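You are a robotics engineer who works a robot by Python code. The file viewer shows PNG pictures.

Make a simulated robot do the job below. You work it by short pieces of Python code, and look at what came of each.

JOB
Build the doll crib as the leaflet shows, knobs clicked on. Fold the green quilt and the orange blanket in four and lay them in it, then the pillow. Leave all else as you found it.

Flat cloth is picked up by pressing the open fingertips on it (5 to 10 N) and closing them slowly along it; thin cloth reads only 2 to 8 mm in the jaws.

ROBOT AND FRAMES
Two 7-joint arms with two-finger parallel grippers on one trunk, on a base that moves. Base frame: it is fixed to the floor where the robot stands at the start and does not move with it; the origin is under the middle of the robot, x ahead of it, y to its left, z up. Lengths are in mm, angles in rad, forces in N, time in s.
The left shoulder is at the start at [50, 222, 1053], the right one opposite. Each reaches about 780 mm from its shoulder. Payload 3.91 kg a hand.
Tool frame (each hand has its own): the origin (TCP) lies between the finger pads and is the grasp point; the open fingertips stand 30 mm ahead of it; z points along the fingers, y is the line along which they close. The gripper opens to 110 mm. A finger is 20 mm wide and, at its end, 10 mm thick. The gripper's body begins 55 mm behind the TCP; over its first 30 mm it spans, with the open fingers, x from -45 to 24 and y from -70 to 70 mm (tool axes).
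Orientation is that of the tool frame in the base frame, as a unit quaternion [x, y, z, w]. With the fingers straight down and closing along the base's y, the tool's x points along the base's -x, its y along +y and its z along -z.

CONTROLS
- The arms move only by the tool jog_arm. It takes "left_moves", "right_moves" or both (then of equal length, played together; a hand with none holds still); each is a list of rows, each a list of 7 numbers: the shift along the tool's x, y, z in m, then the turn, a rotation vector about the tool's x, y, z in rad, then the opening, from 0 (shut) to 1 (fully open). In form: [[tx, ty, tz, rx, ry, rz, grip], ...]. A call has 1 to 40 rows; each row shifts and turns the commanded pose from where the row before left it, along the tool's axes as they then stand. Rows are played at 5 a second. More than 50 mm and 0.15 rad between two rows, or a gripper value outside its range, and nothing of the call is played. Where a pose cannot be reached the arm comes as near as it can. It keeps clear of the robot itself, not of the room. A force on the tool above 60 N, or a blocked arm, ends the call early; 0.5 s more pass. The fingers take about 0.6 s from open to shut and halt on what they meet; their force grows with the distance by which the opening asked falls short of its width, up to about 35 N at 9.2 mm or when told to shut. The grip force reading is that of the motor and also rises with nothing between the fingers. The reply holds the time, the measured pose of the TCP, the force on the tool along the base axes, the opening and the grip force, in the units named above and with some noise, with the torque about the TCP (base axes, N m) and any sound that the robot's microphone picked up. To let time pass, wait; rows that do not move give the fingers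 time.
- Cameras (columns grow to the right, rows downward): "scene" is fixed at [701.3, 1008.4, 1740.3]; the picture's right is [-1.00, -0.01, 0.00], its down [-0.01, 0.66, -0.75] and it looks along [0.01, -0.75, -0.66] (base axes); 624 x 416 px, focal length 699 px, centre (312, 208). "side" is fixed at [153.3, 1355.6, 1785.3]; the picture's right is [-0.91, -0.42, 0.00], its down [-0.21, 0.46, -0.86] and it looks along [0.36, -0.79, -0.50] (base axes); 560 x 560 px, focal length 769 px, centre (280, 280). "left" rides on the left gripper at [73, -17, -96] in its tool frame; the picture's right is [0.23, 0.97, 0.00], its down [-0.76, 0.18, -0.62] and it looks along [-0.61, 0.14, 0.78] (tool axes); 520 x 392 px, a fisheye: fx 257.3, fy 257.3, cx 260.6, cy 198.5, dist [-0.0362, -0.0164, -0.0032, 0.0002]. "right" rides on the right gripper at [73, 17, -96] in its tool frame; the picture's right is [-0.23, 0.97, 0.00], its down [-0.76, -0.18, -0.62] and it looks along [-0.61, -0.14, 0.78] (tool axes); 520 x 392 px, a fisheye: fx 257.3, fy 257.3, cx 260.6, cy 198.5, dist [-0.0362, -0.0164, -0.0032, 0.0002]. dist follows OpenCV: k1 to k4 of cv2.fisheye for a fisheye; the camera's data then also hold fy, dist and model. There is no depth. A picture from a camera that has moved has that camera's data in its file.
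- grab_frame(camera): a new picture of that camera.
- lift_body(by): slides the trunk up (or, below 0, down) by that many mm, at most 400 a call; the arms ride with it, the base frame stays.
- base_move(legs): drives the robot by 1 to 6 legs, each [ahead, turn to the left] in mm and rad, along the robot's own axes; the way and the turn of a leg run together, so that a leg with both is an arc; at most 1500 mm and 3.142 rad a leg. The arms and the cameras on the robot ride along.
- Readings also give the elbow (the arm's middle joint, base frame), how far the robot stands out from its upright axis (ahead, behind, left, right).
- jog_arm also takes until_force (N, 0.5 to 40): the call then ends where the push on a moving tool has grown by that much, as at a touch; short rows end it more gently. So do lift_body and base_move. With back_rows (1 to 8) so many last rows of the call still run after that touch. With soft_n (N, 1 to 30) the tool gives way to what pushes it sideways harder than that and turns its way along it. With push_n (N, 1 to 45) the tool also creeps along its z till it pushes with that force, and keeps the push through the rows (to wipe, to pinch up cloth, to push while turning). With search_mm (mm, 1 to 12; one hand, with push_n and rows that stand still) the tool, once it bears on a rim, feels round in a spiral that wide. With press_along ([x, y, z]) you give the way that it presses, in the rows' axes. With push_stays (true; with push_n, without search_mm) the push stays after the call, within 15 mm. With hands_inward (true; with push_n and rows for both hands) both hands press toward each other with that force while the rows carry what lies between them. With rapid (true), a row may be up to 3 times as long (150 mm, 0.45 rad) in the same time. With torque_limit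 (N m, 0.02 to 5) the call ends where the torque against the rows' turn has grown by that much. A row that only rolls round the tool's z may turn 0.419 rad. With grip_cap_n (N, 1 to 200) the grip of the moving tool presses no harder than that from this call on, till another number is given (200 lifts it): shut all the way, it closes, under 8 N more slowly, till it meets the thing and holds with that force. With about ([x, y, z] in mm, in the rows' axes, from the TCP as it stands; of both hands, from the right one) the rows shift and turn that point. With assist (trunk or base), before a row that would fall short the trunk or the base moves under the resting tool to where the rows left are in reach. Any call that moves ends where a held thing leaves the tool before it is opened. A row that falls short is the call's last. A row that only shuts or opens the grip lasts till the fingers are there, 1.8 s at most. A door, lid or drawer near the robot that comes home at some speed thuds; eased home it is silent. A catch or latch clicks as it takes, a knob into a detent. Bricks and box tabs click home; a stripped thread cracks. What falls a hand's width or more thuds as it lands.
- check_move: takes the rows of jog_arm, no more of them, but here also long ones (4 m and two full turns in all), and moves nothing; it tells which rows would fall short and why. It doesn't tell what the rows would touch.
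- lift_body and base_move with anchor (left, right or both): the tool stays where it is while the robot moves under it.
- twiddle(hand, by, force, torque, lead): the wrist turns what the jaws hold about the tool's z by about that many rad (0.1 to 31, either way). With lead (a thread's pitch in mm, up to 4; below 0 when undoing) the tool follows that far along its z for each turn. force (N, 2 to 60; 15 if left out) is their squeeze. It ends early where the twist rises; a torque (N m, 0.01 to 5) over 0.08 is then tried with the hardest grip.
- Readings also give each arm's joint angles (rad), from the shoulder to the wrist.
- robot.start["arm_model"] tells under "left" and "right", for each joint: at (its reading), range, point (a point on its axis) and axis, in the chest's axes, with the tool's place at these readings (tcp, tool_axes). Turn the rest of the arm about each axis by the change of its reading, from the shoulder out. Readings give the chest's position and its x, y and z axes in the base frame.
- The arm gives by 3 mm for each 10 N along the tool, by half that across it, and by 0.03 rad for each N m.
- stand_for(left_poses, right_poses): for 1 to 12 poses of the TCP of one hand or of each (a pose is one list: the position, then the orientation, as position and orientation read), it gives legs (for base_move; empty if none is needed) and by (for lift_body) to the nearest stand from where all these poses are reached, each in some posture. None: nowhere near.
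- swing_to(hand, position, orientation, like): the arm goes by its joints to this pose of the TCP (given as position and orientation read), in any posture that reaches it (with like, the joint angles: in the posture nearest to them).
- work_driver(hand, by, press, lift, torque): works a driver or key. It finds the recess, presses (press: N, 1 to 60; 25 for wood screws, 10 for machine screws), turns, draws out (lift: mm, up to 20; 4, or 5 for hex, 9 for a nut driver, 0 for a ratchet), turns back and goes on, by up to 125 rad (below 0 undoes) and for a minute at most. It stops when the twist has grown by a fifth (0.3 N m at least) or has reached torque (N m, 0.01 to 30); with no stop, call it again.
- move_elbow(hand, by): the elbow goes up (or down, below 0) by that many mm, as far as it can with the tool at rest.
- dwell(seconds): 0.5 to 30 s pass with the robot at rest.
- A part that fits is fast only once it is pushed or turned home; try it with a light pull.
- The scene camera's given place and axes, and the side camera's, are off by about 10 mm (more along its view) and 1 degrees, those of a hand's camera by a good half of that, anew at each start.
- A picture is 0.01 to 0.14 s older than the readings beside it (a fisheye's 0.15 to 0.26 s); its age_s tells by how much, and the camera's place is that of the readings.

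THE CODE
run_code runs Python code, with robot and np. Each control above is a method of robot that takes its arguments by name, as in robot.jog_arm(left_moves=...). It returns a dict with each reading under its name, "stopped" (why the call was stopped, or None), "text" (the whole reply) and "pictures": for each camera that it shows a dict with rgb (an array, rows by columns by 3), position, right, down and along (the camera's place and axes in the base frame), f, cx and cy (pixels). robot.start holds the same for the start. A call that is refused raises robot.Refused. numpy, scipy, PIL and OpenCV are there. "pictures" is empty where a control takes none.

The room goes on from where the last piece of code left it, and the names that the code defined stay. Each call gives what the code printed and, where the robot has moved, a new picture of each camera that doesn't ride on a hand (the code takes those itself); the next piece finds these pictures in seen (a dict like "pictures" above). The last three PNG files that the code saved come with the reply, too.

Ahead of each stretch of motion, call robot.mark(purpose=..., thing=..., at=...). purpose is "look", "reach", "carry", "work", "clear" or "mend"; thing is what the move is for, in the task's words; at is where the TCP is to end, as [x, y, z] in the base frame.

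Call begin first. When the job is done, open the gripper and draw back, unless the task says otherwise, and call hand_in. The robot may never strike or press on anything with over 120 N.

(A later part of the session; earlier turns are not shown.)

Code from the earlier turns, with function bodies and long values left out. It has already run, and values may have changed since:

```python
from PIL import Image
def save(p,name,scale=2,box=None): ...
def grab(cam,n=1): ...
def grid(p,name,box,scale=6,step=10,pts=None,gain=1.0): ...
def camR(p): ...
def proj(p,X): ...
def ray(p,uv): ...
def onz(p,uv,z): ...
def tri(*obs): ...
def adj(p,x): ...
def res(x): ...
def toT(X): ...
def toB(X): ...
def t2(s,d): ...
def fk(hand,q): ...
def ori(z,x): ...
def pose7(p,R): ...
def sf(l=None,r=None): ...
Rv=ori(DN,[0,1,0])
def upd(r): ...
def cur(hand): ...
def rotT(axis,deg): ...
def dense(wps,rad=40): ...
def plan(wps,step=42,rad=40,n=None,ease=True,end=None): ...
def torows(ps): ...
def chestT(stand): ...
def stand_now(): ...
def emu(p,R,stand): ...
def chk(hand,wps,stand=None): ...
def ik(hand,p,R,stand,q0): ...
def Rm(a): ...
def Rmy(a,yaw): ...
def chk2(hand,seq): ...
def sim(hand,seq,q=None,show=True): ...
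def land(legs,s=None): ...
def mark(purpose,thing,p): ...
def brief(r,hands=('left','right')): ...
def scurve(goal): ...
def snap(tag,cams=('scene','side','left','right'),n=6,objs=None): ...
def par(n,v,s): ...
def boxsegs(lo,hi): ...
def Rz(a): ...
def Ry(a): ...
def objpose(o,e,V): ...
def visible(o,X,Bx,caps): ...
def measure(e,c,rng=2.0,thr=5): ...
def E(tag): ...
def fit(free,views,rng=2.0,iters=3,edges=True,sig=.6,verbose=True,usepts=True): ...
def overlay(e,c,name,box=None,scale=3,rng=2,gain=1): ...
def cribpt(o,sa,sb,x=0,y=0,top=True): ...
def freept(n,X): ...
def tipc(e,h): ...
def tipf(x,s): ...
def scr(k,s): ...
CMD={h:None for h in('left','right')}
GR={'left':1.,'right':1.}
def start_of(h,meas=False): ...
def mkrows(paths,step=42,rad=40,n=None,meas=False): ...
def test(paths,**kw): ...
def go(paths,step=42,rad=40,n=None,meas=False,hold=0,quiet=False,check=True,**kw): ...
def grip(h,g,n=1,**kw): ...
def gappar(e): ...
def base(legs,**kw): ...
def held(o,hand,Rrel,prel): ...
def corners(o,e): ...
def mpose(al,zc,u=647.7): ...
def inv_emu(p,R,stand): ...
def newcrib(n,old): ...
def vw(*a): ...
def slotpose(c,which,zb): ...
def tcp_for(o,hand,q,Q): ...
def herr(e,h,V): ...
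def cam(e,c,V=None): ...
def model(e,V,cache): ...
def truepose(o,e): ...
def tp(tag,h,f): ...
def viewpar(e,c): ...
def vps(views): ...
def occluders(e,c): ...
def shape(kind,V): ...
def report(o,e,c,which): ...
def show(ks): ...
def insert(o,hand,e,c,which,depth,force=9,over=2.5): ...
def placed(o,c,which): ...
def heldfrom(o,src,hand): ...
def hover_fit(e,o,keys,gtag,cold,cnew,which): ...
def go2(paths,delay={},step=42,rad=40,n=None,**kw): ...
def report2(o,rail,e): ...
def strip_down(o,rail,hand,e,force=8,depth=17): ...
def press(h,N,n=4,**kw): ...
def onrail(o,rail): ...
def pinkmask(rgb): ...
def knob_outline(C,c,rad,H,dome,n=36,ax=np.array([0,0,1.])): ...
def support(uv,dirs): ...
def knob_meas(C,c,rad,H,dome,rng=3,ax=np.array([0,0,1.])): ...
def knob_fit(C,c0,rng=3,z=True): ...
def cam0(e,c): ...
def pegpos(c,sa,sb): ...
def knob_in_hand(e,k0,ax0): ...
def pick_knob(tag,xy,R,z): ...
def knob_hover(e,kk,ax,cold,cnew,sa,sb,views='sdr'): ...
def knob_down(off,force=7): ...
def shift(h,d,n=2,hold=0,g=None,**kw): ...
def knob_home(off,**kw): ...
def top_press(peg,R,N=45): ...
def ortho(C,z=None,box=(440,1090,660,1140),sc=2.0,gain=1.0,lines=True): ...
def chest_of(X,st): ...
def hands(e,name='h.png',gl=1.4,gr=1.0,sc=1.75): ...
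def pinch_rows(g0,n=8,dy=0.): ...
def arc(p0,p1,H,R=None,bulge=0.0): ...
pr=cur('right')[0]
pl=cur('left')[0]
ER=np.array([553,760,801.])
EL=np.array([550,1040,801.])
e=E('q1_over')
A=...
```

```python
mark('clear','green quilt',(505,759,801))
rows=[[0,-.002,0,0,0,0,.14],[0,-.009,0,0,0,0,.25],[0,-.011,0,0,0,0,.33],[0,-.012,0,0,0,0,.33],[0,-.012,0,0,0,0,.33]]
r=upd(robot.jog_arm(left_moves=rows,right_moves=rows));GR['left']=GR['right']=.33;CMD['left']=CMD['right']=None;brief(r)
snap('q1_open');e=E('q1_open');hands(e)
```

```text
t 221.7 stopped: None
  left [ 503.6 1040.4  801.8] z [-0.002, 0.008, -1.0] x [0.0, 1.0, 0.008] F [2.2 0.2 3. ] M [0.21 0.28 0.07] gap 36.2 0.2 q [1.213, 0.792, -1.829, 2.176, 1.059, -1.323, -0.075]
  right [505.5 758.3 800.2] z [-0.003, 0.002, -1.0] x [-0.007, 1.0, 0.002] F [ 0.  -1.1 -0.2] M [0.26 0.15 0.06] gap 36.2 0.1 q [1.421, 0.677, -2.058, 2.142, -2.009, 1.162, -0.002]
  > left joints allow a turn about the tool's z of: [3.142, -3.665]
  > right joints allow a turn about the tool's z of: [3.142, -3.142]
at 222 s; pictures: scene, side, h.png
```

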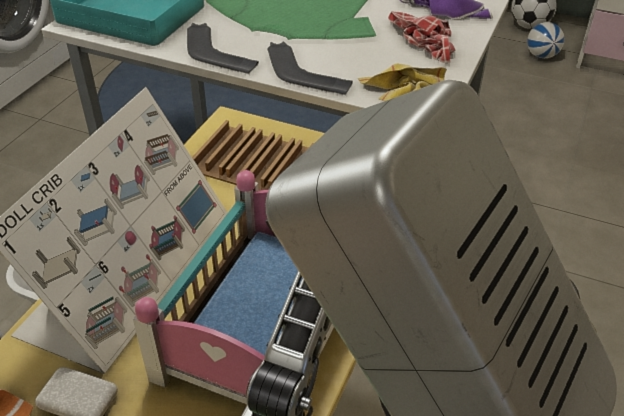

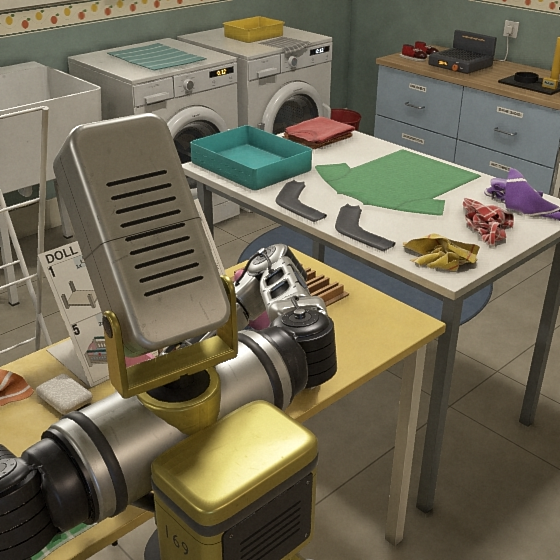

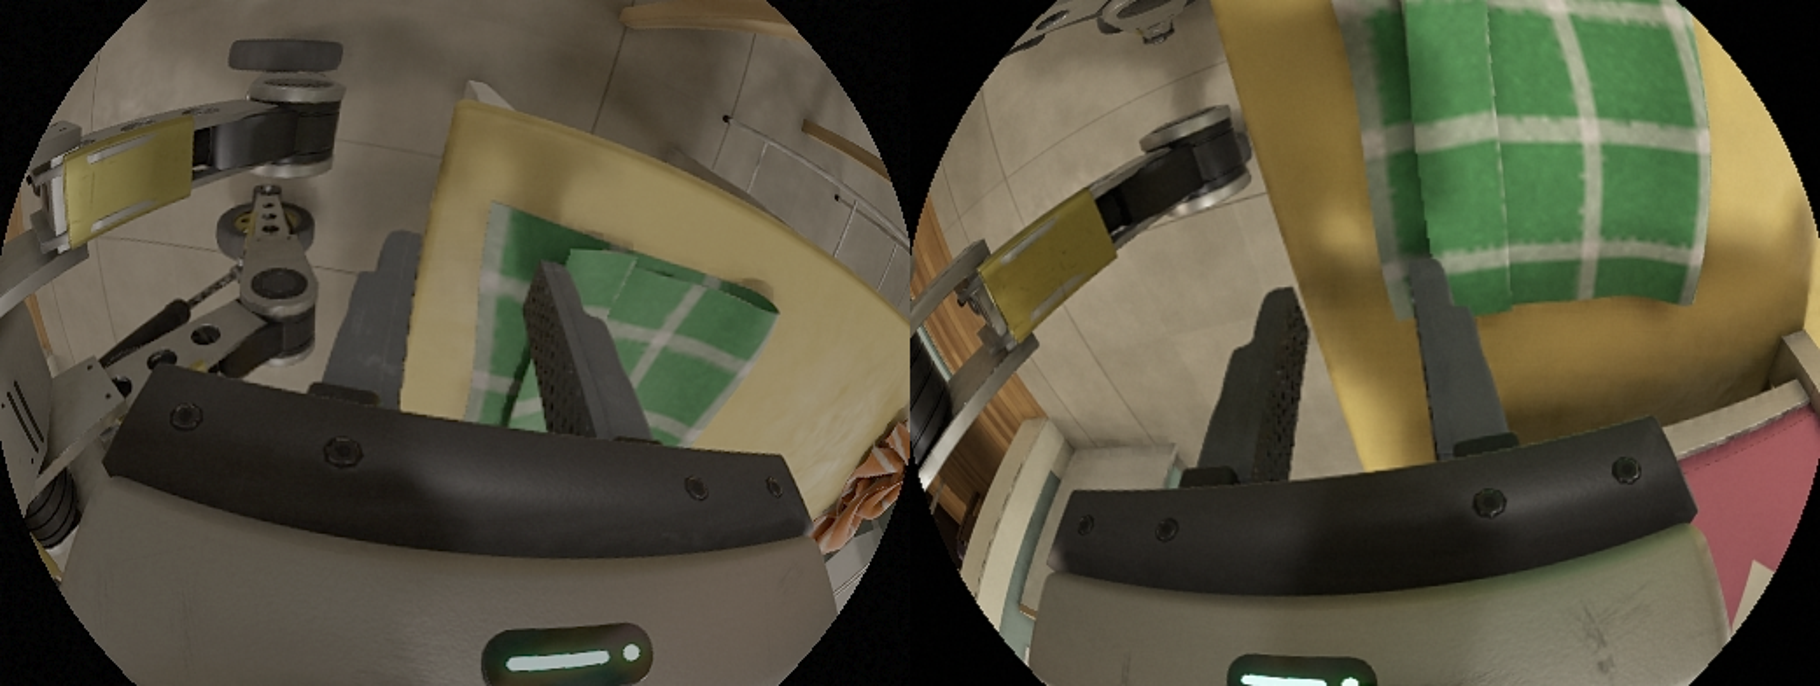

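```python
A=[ortho(cam(e,'left'),z=766,box=(470,670,950,1100),sc=4.5,gain=1.5),ortho(cam(e,'right'),z=766,box=(470,670,710,860),sc=4.5)]
Image.fromarray(np.concatenate(A,1)).save('o.png')
grid(e['pics']['left'],'a.png',(260,100,460,260),5,gain=1.5)
```

```text
at 222 s; pictures: o.png, a.png
```

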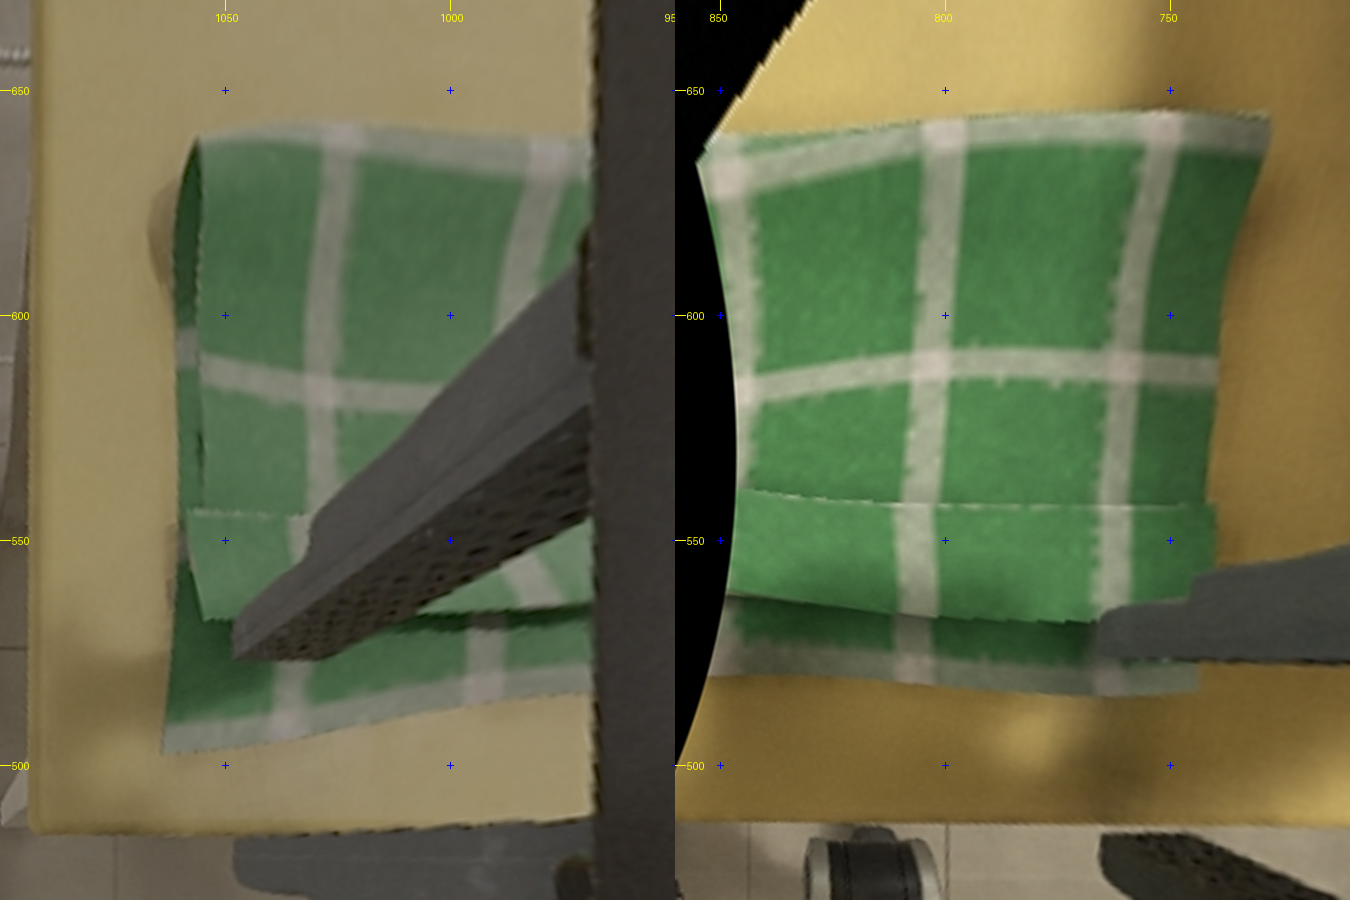

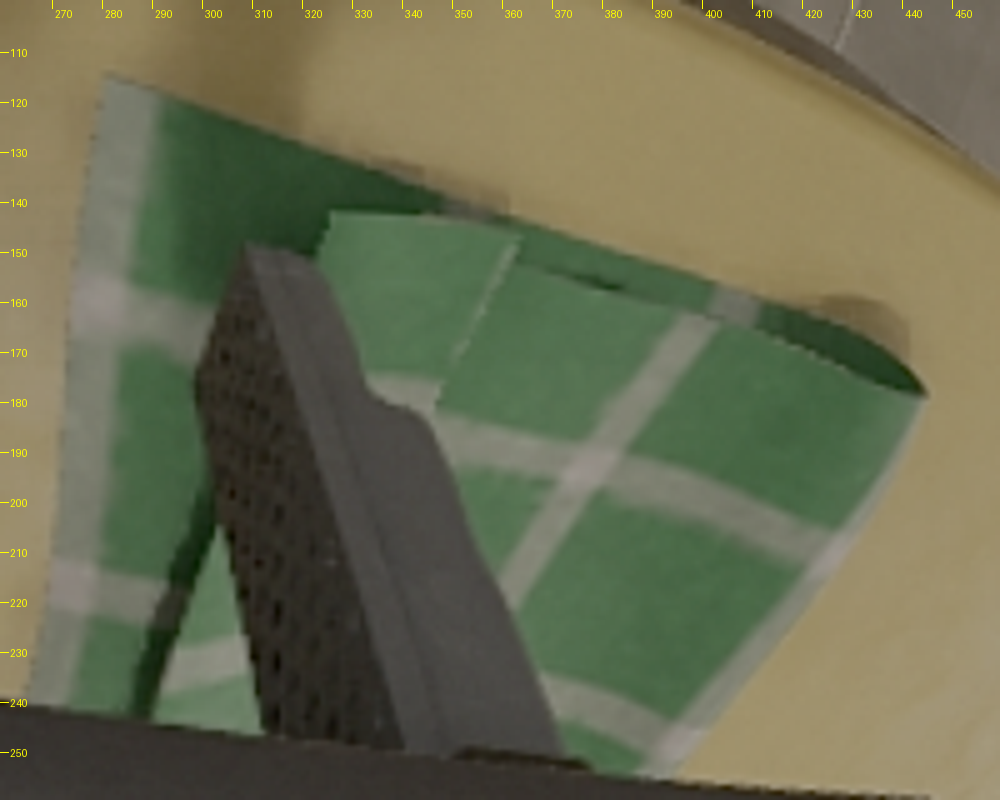

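```python
mark('mend','green quilt',(529,758,796))
r=go({'right':[((515,758,809),Rv),((529,758,808),Rv),((529.5,758,796),Rv)],'left':[((513,1040.5,809),Rv),((527,1040.5,808),Rv),((527.5,1040.5,796),Rv)]},step=12,meas=True,hold=2)
print(r['left_mean force'],r['right_mean force'])
snap('q1_w0');e=E('q1_w0');hands(e)
```

```text
t 223.2 stopped: None
  right [529.1 758.2 795.8] z [-0.006, 0.002, -1.0] x [0.002, 1.0, 0.002] F [-1.  -0.2  0.3] M [ 0.01 -0.06  0.18] gap 36.2 0.2 q [1.449, 0.654, -2.059, 2.061, -1.944, 1.131, -0.066]
  left [ 527.5 1039.8  795.6] z [-0.001, 0.003, -1.0] x [0.0, 1.0, 0.003] F [0.5 1.6 3.6] M [-0.17  0.02  0.13] gap 36.2 0.1 q [1.246, 0.773, -1.834, 2.094, 1.107, -1.281, -0.138]
  > left joints allow a turn about the tool's z of: [3.142, -3.316]
  > right joints allow a turn about the tool's z of: [3.84, -3.142]
[1.16, 1.31, 3.54] [-0.94, 0.34, 0.23]
at 223 s; pictures: scene, side, h.png
```

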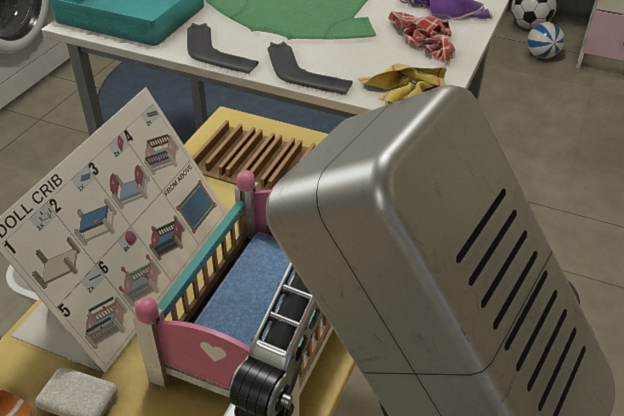

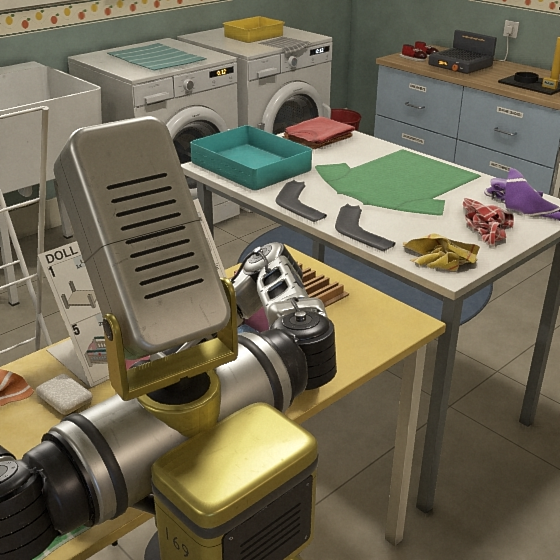

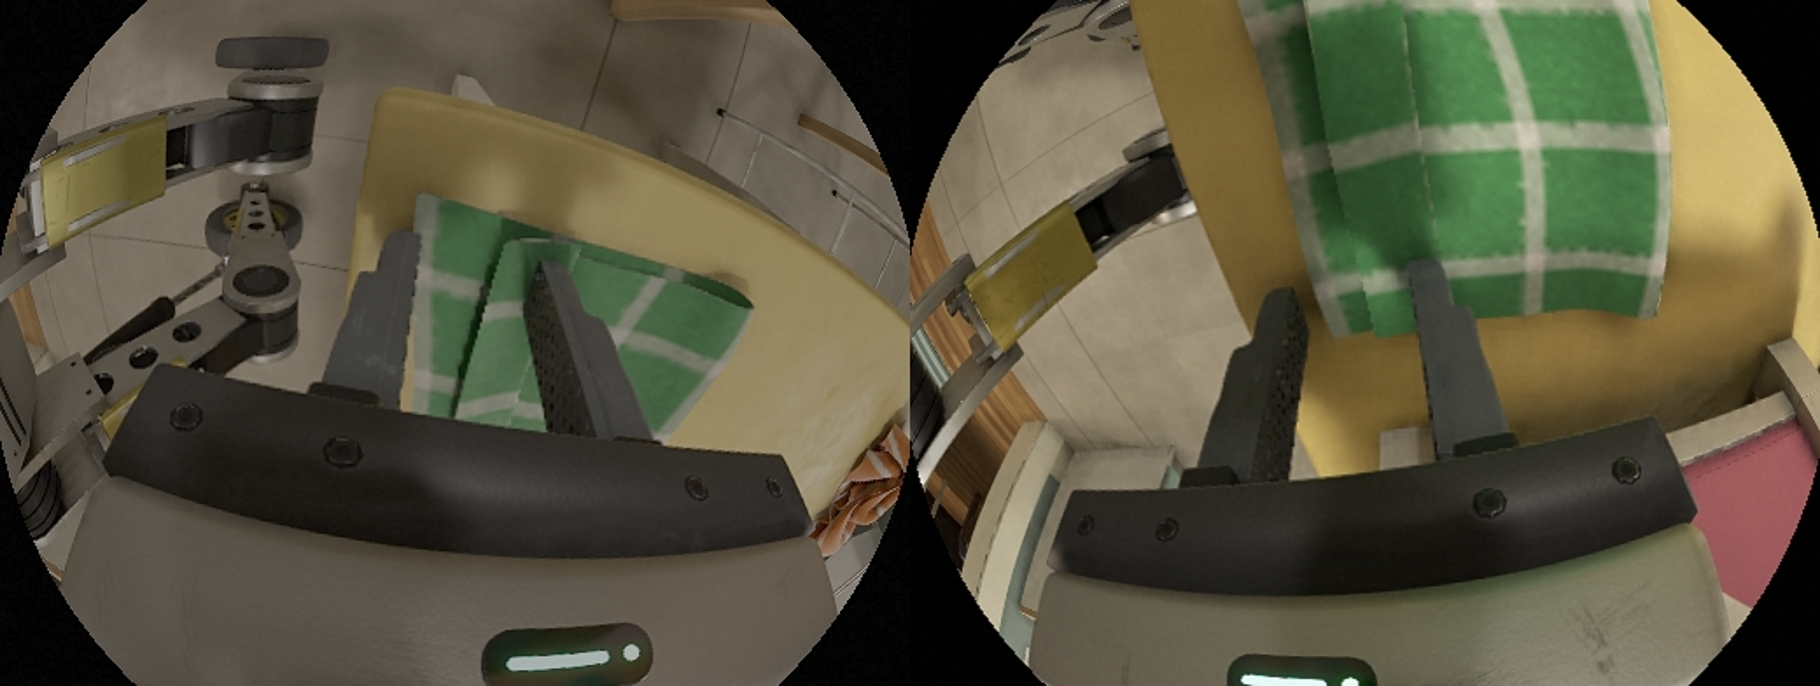

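```python
rows=[[0,0,.0016,0,0,0,.33],[0,-.005,0,0,0,0,.33],[0,-.005,0,0,0,0,.33],[0,-.005,0,0,0,0,.33]]
r=upd(robot.jog_arm(left_moves=rows,right_moves=rows));CMD['left']=CMD['right']=None;brief(r)
snap('q1_w1');e=E('q1_w1');hands(e)
A=[ortho(cam(e,'left'),z=766,box=(470,670,950,1100),sc=4.5,gain=1.5),ortho(cam(e,'right'),z=766,box=(470,670,710,860),sc=4.5)]
Image.fromarray(np.concatenate(A,1)).save('o.png')
```

```text
t 224.4 stopped: None
  left [ 512.5 1040.2  794.7] z [0.001, 0.002, -1.0] x [0.0, 1.0, 0.002] F [1.1 0.1 1. ] M [0.27 0.09 0.01] gap 36.2 0.3 q [1.23, 0.785, -1.845, 2.143, 1.07, -1.29, -0.096]
  right [513.6 757.5 794.7] z [-0.003, 0.002, -1.0] x [0.002, 1.0, 0.002] F [ 0.6  0.7 -0.2] M [0.04 0.05 0.01] gap 36.2 0.4 q [1.436, 0.667, -2.07, 2.11, -1.986, 1.141, -0.017]
  > left joints allow a turn about the tool's z of: [3.142, -3.84]
  > right joints allow a turn about the tool's z of: [3.665, -3.142]
at 224 s; pictures: scene, side, h.png, o.png
```

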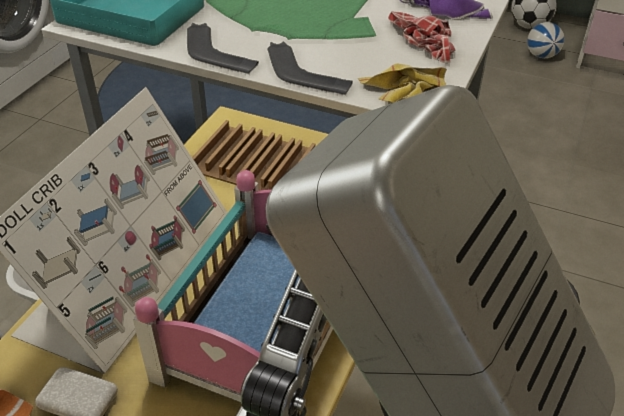

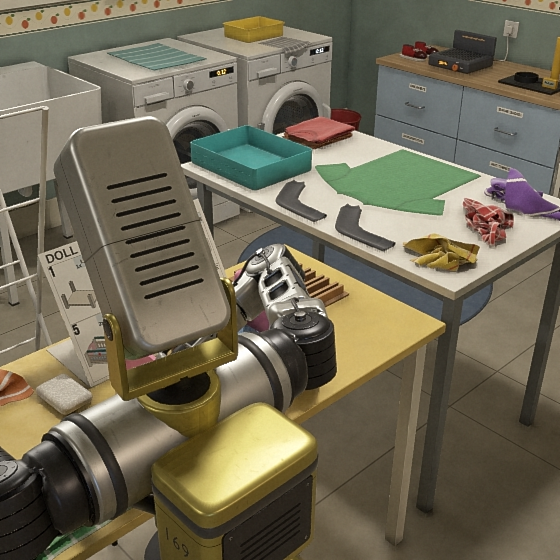

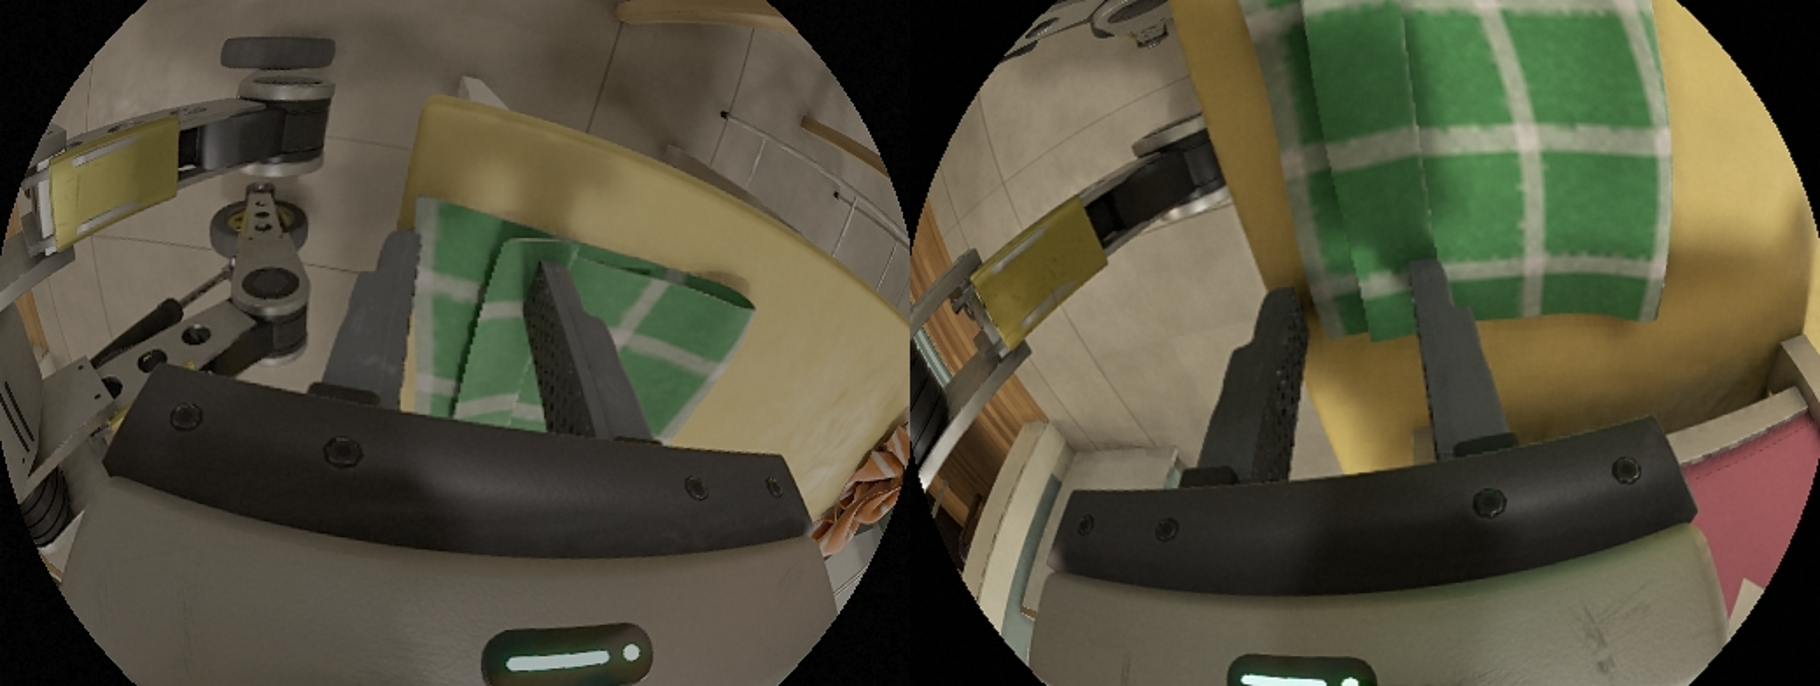

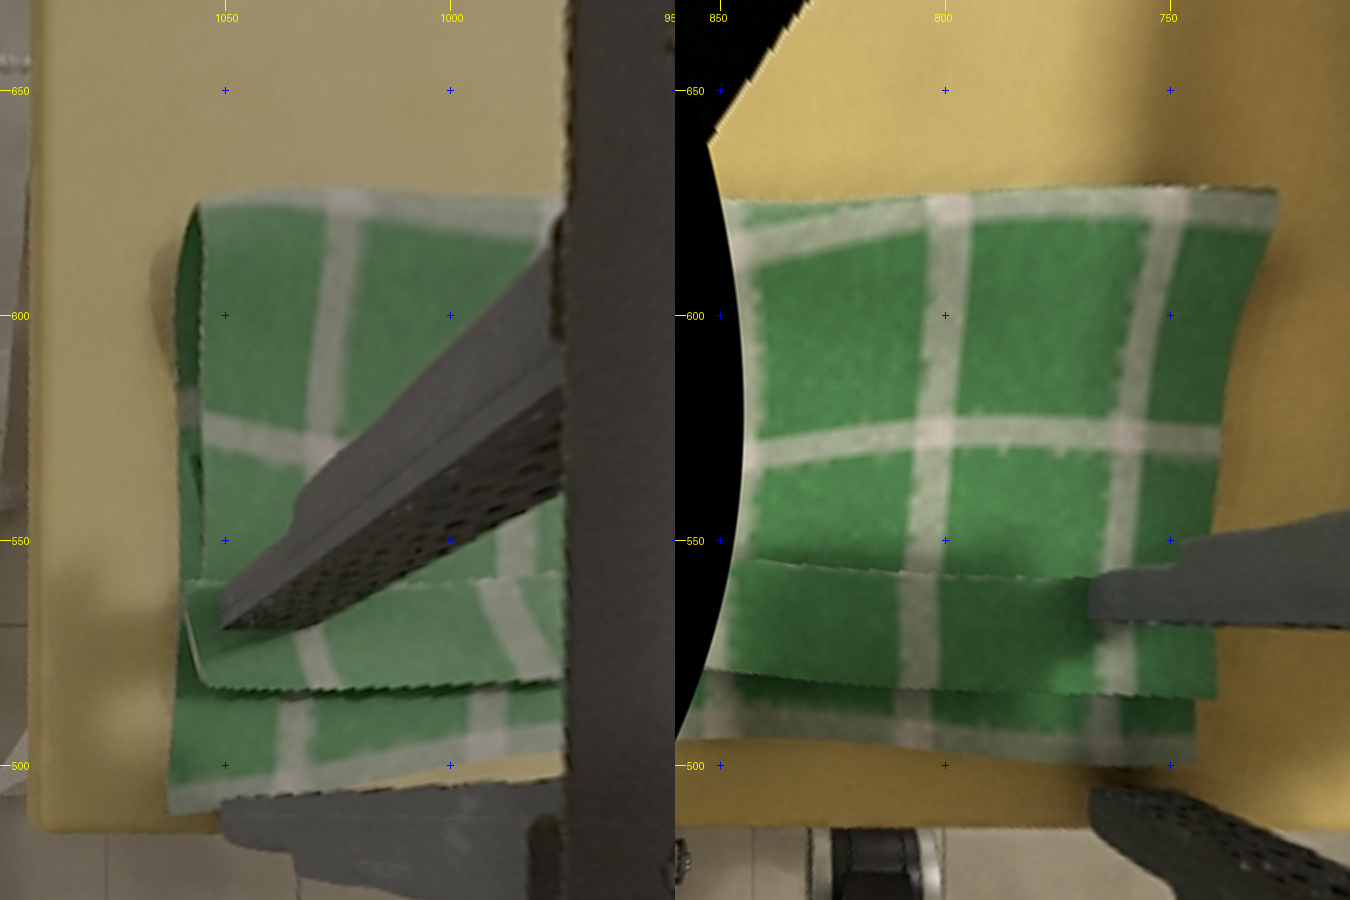

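```python
G1=0.40
mark('mend','green quilt',(590,759,793))
r=go({'right':[((516,758,808),Rv,.36),((575,759,812),Rv,G1),((590,759.5,806),Rv,G1),((590,759.5,795),Rv,G1)],
      'left':[((515,1040,808),Rv,.36),((575,1039,812),Rv,G1),((590,1038,806),Rv,G1),((590,1038,795),Rv,G1)]},step=22,meas=True,grip_cap_n=200)
r=upd(robot.jog_arm(left_moves=[[0,0,0,0,0,0,G1]]*6,right_moves=[[0,0,0,0,0,0,G1]]*6,push_n=9));CMD['left']=CMD['right']=None;brief(r)
snap('q1_h0');e=E('q1_h0');hands(e)
```

```text
t 226.2 stopped: None
  right [590.4 760.5 794.7] z [-0.002, -0.006, -1.0] x [0.002, 1.0, -0.006] F [-0.  -1.5  0.8] M [0.14 0.   0.06] gap 43.2 0.0 q [1.459, 0.586, -2.018, 1.829, -1.812, 1.115, -0.258]
  left [ 589.5 1038.1  794.3] z [-0.007, -0.003, -1.0] x [0.0, 1.0, -0.003] F [-0.4  0.4  2.1] M [-0.06 -0.17  0.24] gap 43.2 0.1 q [1.264, 0.702, -1.775, 1.857, 1.225, -1.264, -0.325]
  > left joints allow a turn about the tool's z of: [2.793, -3.491]
  > right joints allow a turn about the tool's z of: [3.316, -2.793]
t 227.6 stopped: None
  left [ 589.6 1038.   792.5] z [-0.004, -0.002, -1.0] x [0.0, 1.0, -0.002] F [-0.6  1.5  8.8] M [-0.06 -0.06  0.24] gap 43.2 0.2 q [1.258, 0.698, -1.775, 1.852, 1.218, -1.26, -0.325]
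  right [590.6 760.4 792.3] z [0.003, -0.007, -1.0] x [0.002, 1.0, -0.007] F [-1.2 -1.   9.5] M [-0.03 -0.1   0.23] gap 43.2 0.0 q [1.452, 0.583, -2.019, 1.822, -1.819, 1.112, -0.258]
  > left joints allow a turn about the tool's z of: [2.793, -3.491]
  > right joints allow a turn about the tool's z of: [3.316, -2.793]
at 228 s; pictures: scene, side, h.png
```

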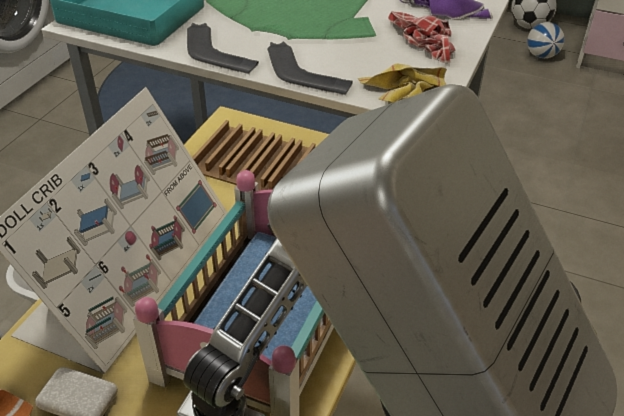

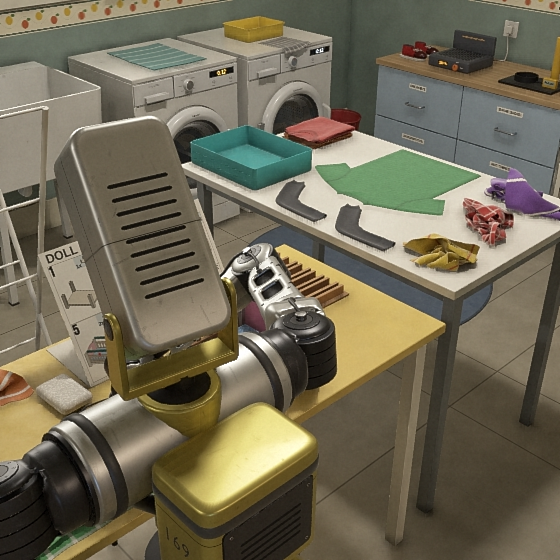

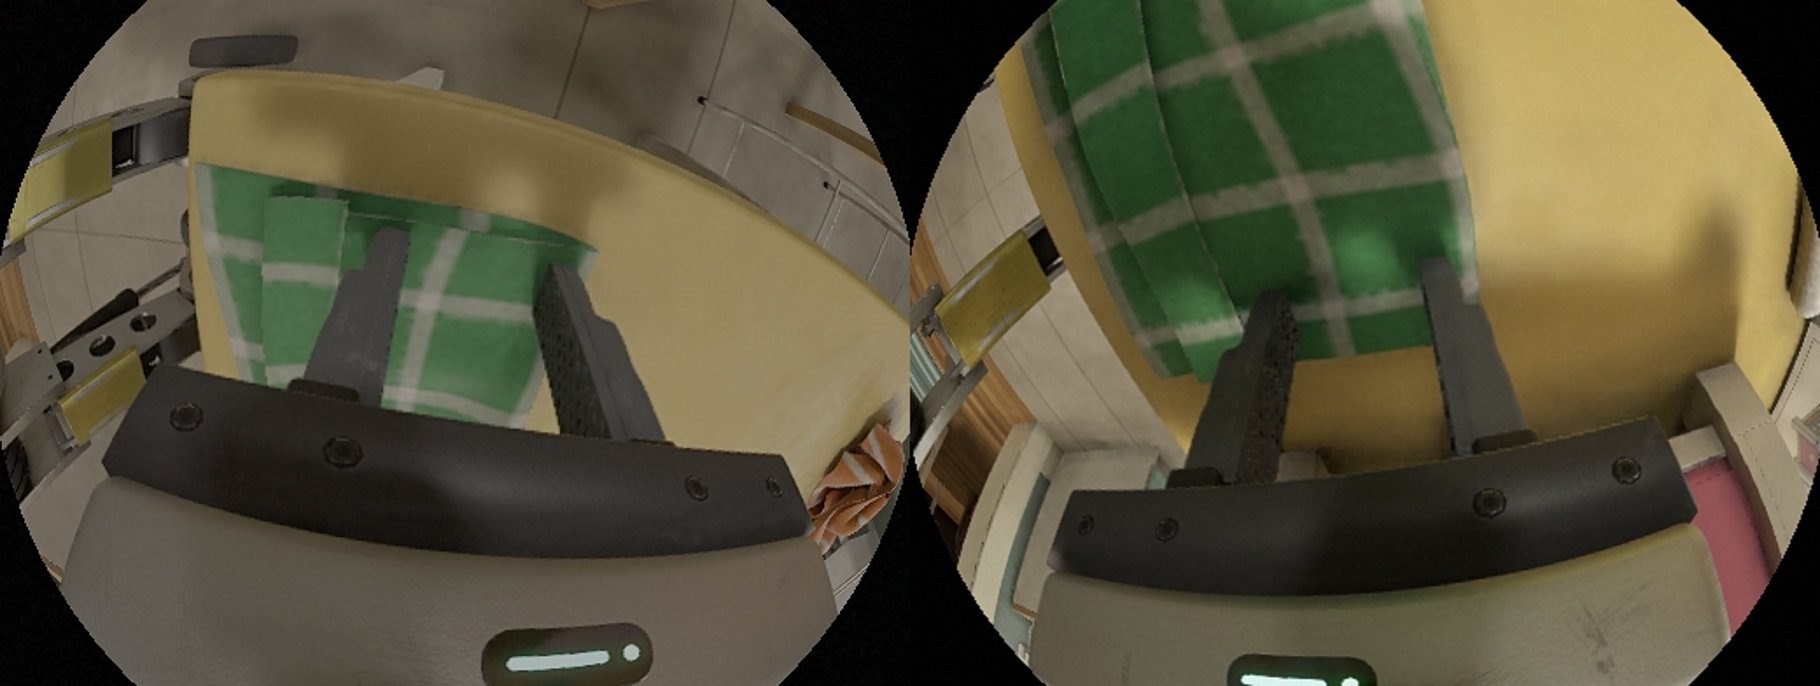

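```python
rows=pinch_rows(G1,6,-17)[:-1]
r=upd(robot.jog_arm(left_moves=rows,right_moves=rows,push_n=9));GR['left']=GR['right']=0;brief(r)
snap('q1_h1');e=E('q1_h1');hands(e)
grid(e['pics']['left'],'a.png',(160,90,360,220),6,gain=1.5)
```

```text
t 229.5 stopped: None
  left [ 573.2 1037.1  792.5] z [-0.0, -0.007, -1.0] x [0.0, 1.0, -0.007] F [ 0.9 -1.8  7.9] M [0.32 0.04 0.1 ] gap 2.4 28.3 q [1.246, 0.721, -1.782, 1.918, 1.183, -1.26, -0.276]
  right [575.  761.  792.4] z [0.006, -0.002, -1.0] x [-0.002, 1.0, -0.002] F [ 0.6  0.2 11.2] M [ 0.13 -0.05  0.04] gap 3.1 29.5 q [1.449, 0.602, -2.028, 1.887, -1.861, 1.112, -0.206]
  > left joints allow a turn about the tool's z of: [2.793, -4.014]
  > right joints allow a turn about the tool's z of: [3.316, -2.793]
at 230 s; pictures: scene, side, h.png, a.png
```

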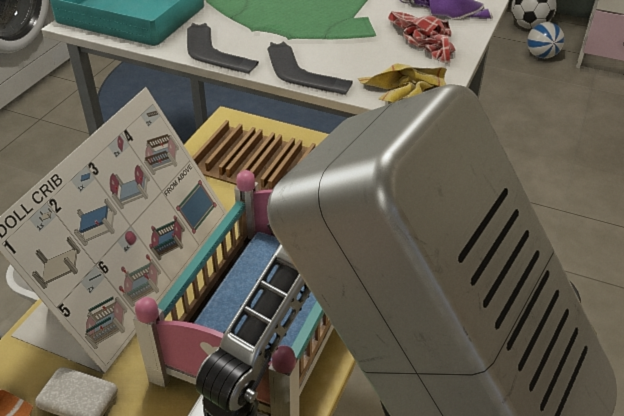

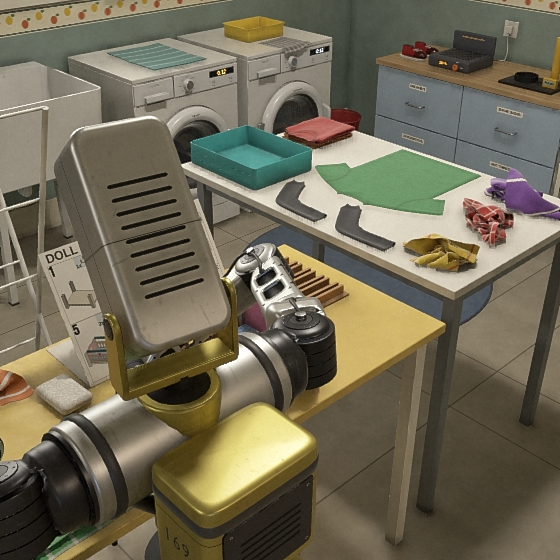

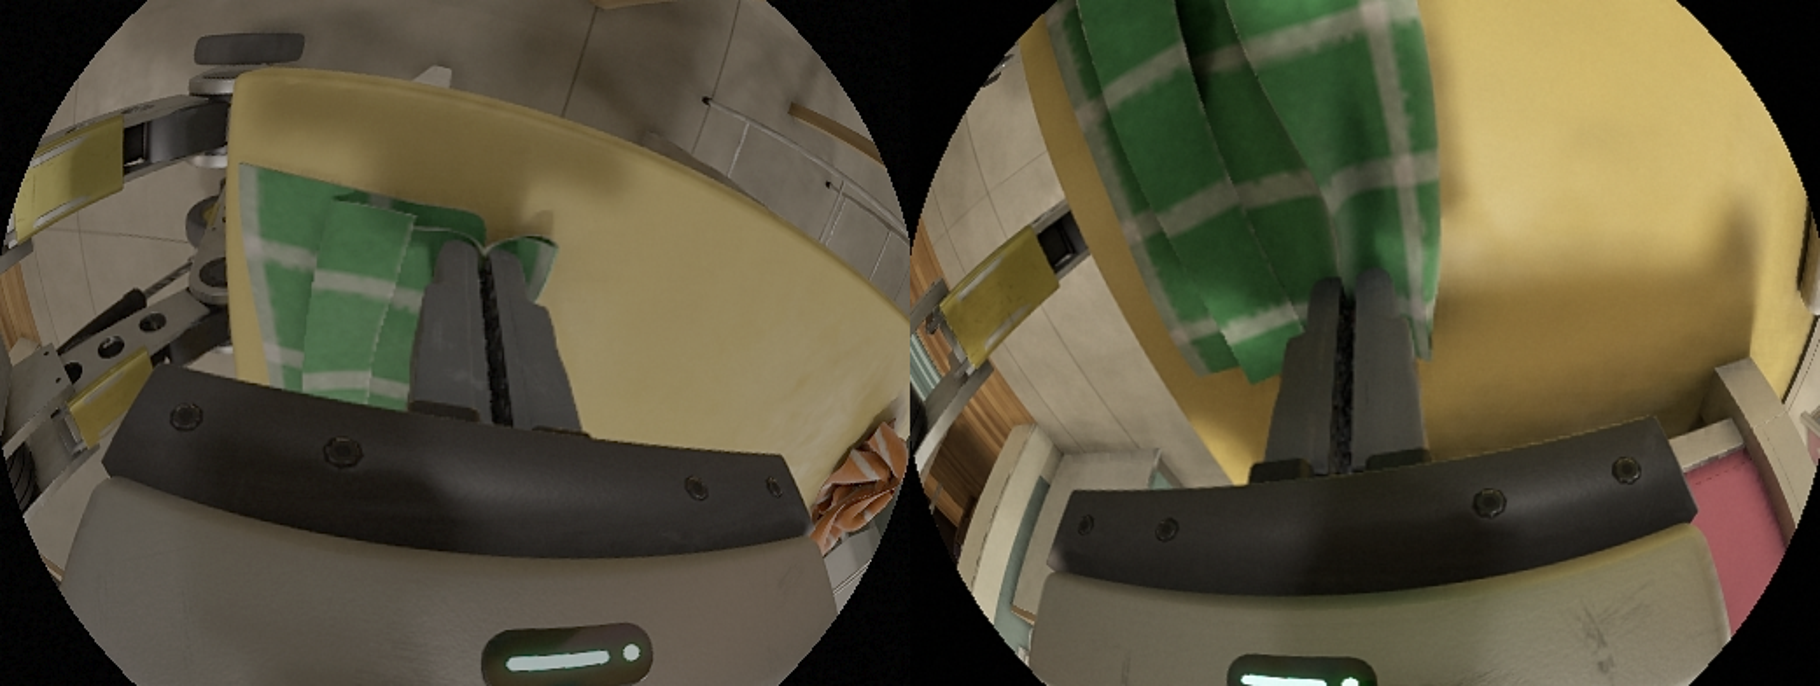

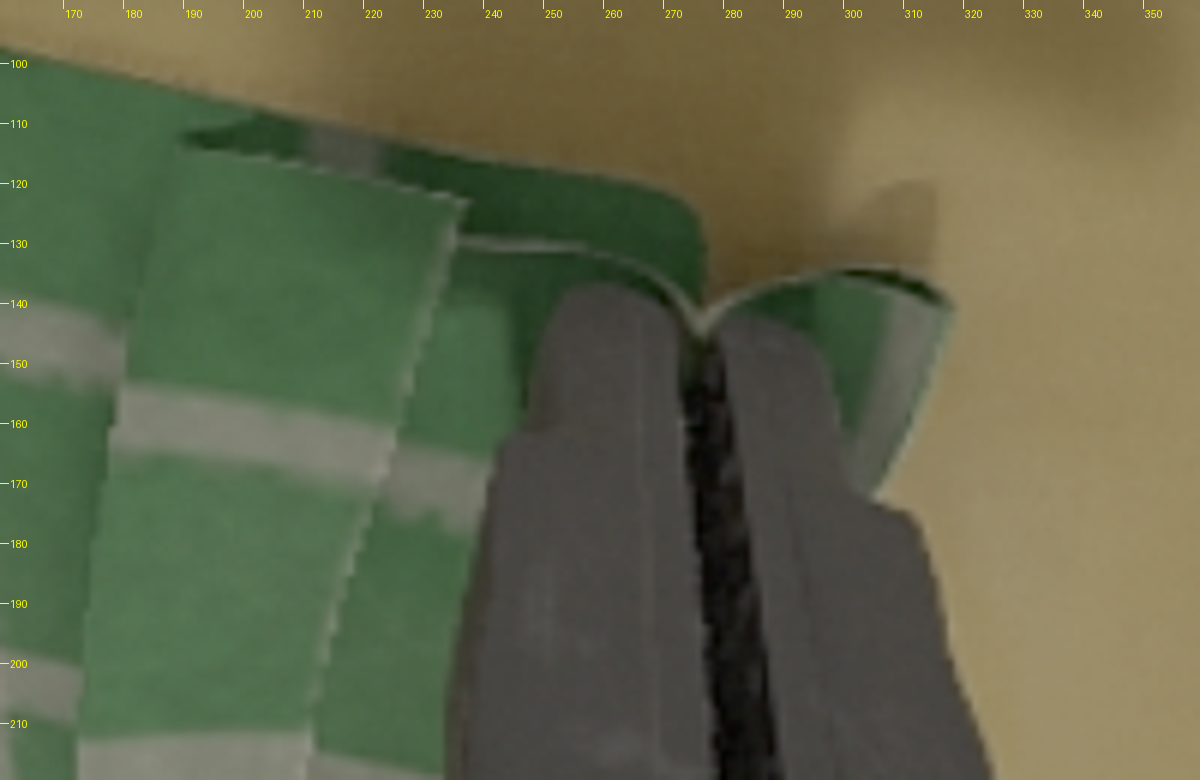

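```python
for h in('left','right'): p,R=cur(h);CMD[h]=(p-[0,0,3],R)
mark('mend','green quilt',(570,760,892))
r=go({'right':[((570,760,892),Rv)],'left':[((569,1037.5,892),Rv)]},step=22,hold=2)
snap('q1_h2');e=E('q1_h2');hands(e)
```

```text
t 231.3 stopped: None
  right [569.  759.7 890.8] z [-0.005, -0.004, -1.0] x [0.0, 1.0, -0.004] F [ 0.9 -0.1  0.6] M [ 0.17  0.09 -0.15] gap 3.1 28.9 q [1.634, 0.688, -1.906, 2.053, -1.662, 1.292, -0.215]
  left [ 568.8 1038.   891.9] z [-0.003, -0.001, -1.0] x [0.0, 1.0, -0.001] F [ 0.6 -0.7  2.7] M [-0.01  0.07 -0.17] gap 2.4 27.6 q [1.414, 0.785, -1.653, 2.082, 1.382, -1.461, -0.246]
  > left joints allow a turn about the tool's z of: [2.793, -3.316]
  > right joints allow a turn about the tool's z of: [3.142, -2.793]
at 233 s; pictures: scene, side, h.png
```

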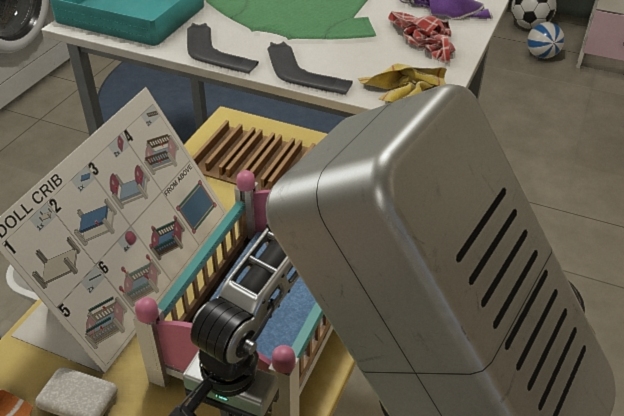

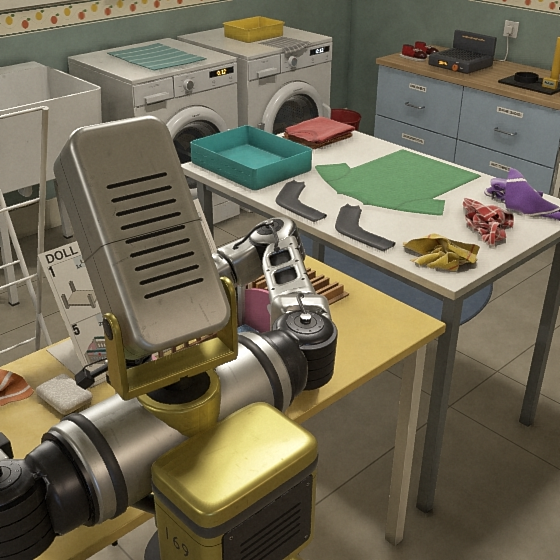

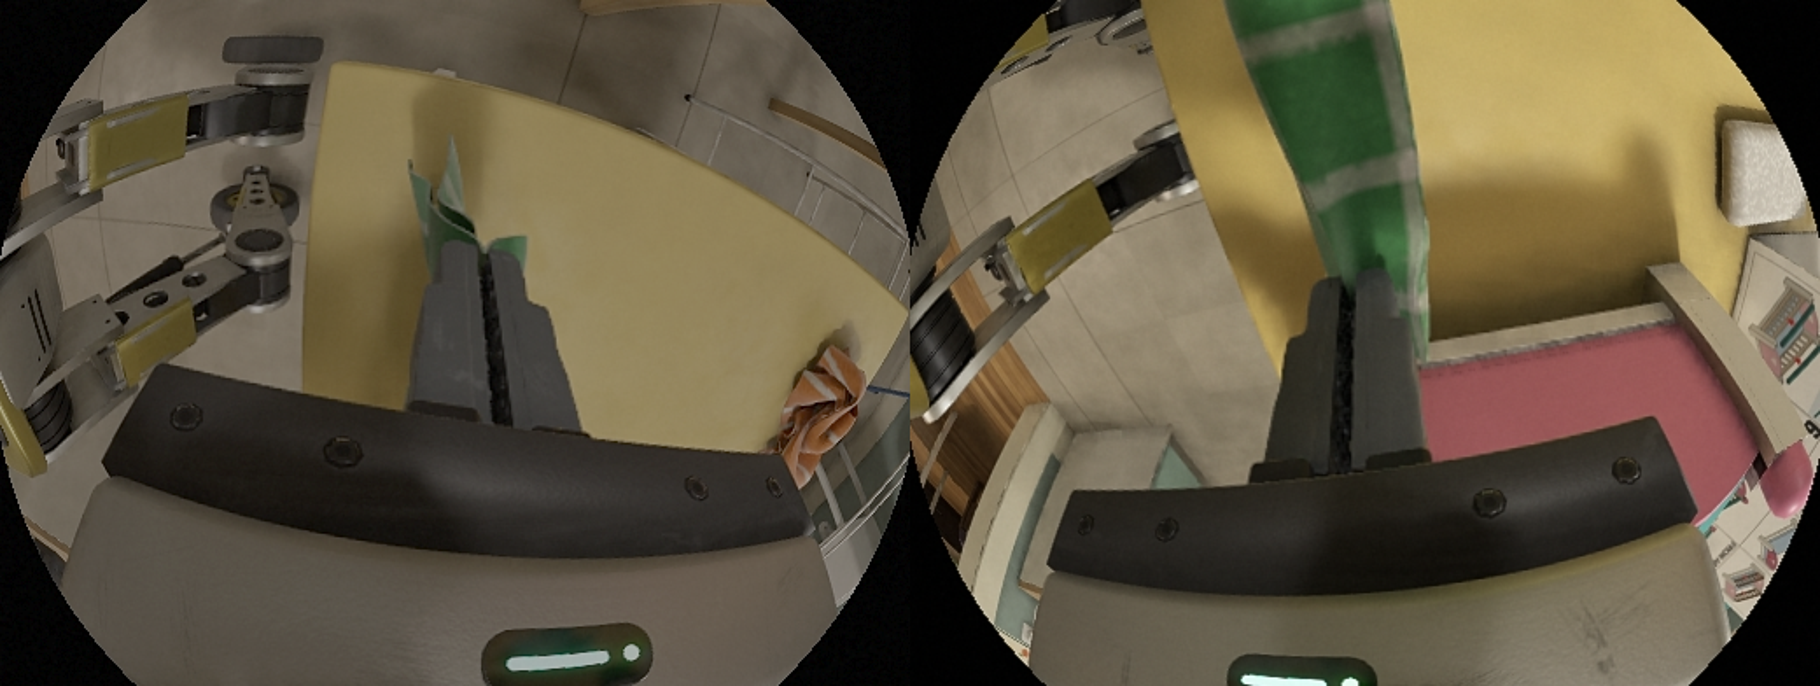

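```python
p=grab('left',10);e['pics']['left']=p
grid(p,'a.png',(210,50,320,170),9,gain=1.6)
C=cam(e,'left')
for uv in ((258,78),(234,91)):
    o,d=C['position'],ray(C,uv) if not isinstance(ray(C,uv),tuple) else ray(C,uv)[1]
    for v in (1055,1060): print(uv,(o+d*(v-o[1])/d[1]).round(1))
```

```text
(258, 78) [ 555.6 1055.   731.1]
(258, 78) [ 554.6 1060.   757.6]
(234, 91) [ 538.2 1055.   802.4]
(234, 91) [ 539.  1060.   821.6]
at 233 s; pictures: a.png
```

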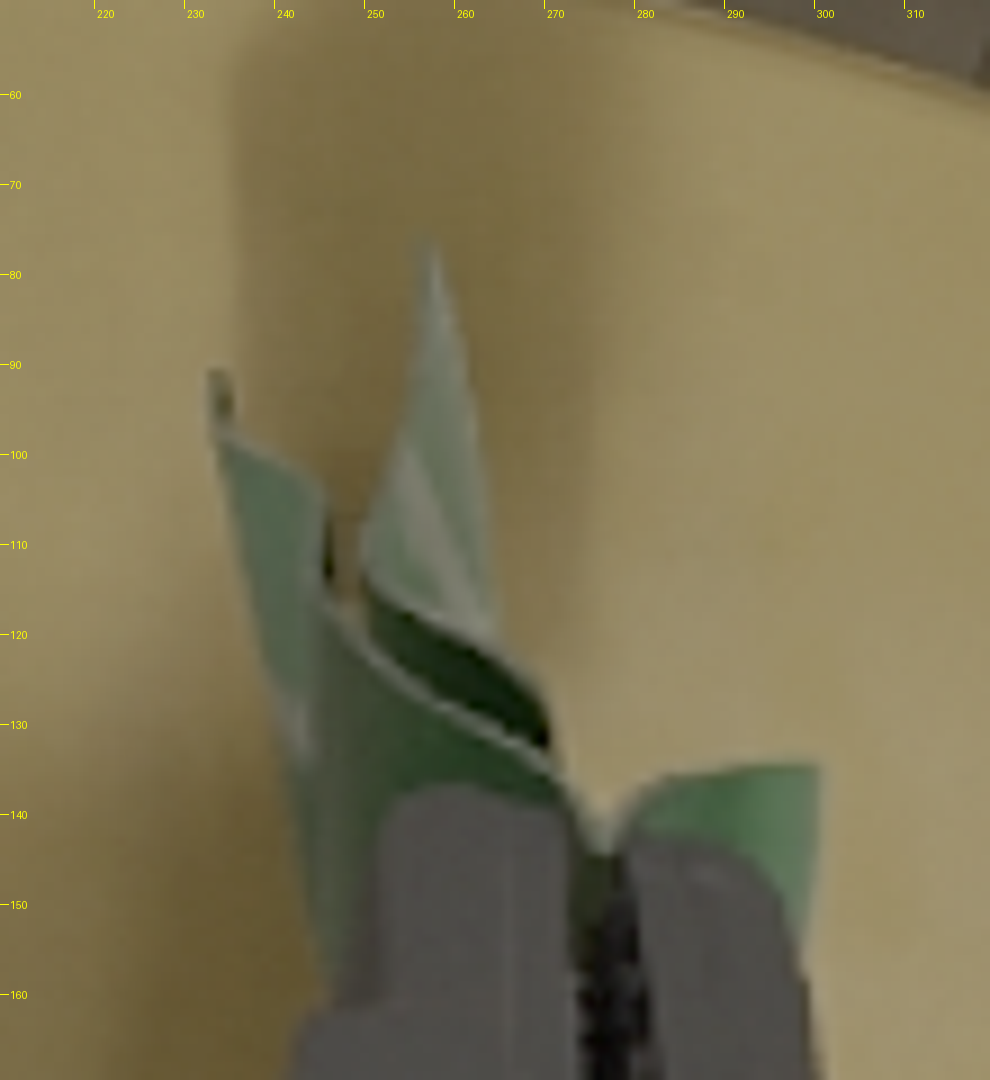

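```python
mark('mend','green quilt',(668,762,794))
W=[(578,873),(618,832),(655,802),(668,795)]
r=go({'right':[((u,760+2*(u-570)/98,z),Rv) for u,z in W],'left':[((u-1,1038+2*(u-570)/98,z),Rv) for u,z in W]},step=16,hold=1,meas=True)
snap('q1_h3');e=E('q1_h3');hands(e)
```

```text
t 235.6 stopped: None
  right [667.4 761.7 794.6] z [-0.001, 0.003, -1.0] x [0.0, 1.0, 0.003] F [-1.3  1.3  1.2] M [-0.15 -0.17  0.18] gap 3.1 29.3 q [1.436, 0.482, -1.946, 1.492, -1.665, 1.126, -0.529]
  left [ 666.3 1039.5  795.6] z [-0.001, 0.003, -1.0] x [0.0, 1.0, 0.003] F [-1.5 -0.7  4. ] M [-0.15 -0.13  0.07] gap 2.4 28.4 q [1.281, 0.583, -1.714, 1.534, 1.328, -1.267, -0.553]
  > left joints allow a turn about the tool's z of: [2.443, -3.665]
  > right joints allow a turn about the tool's z of: [3.491, -2.443]
at 236 s; pictures: scene, side, h.png
```

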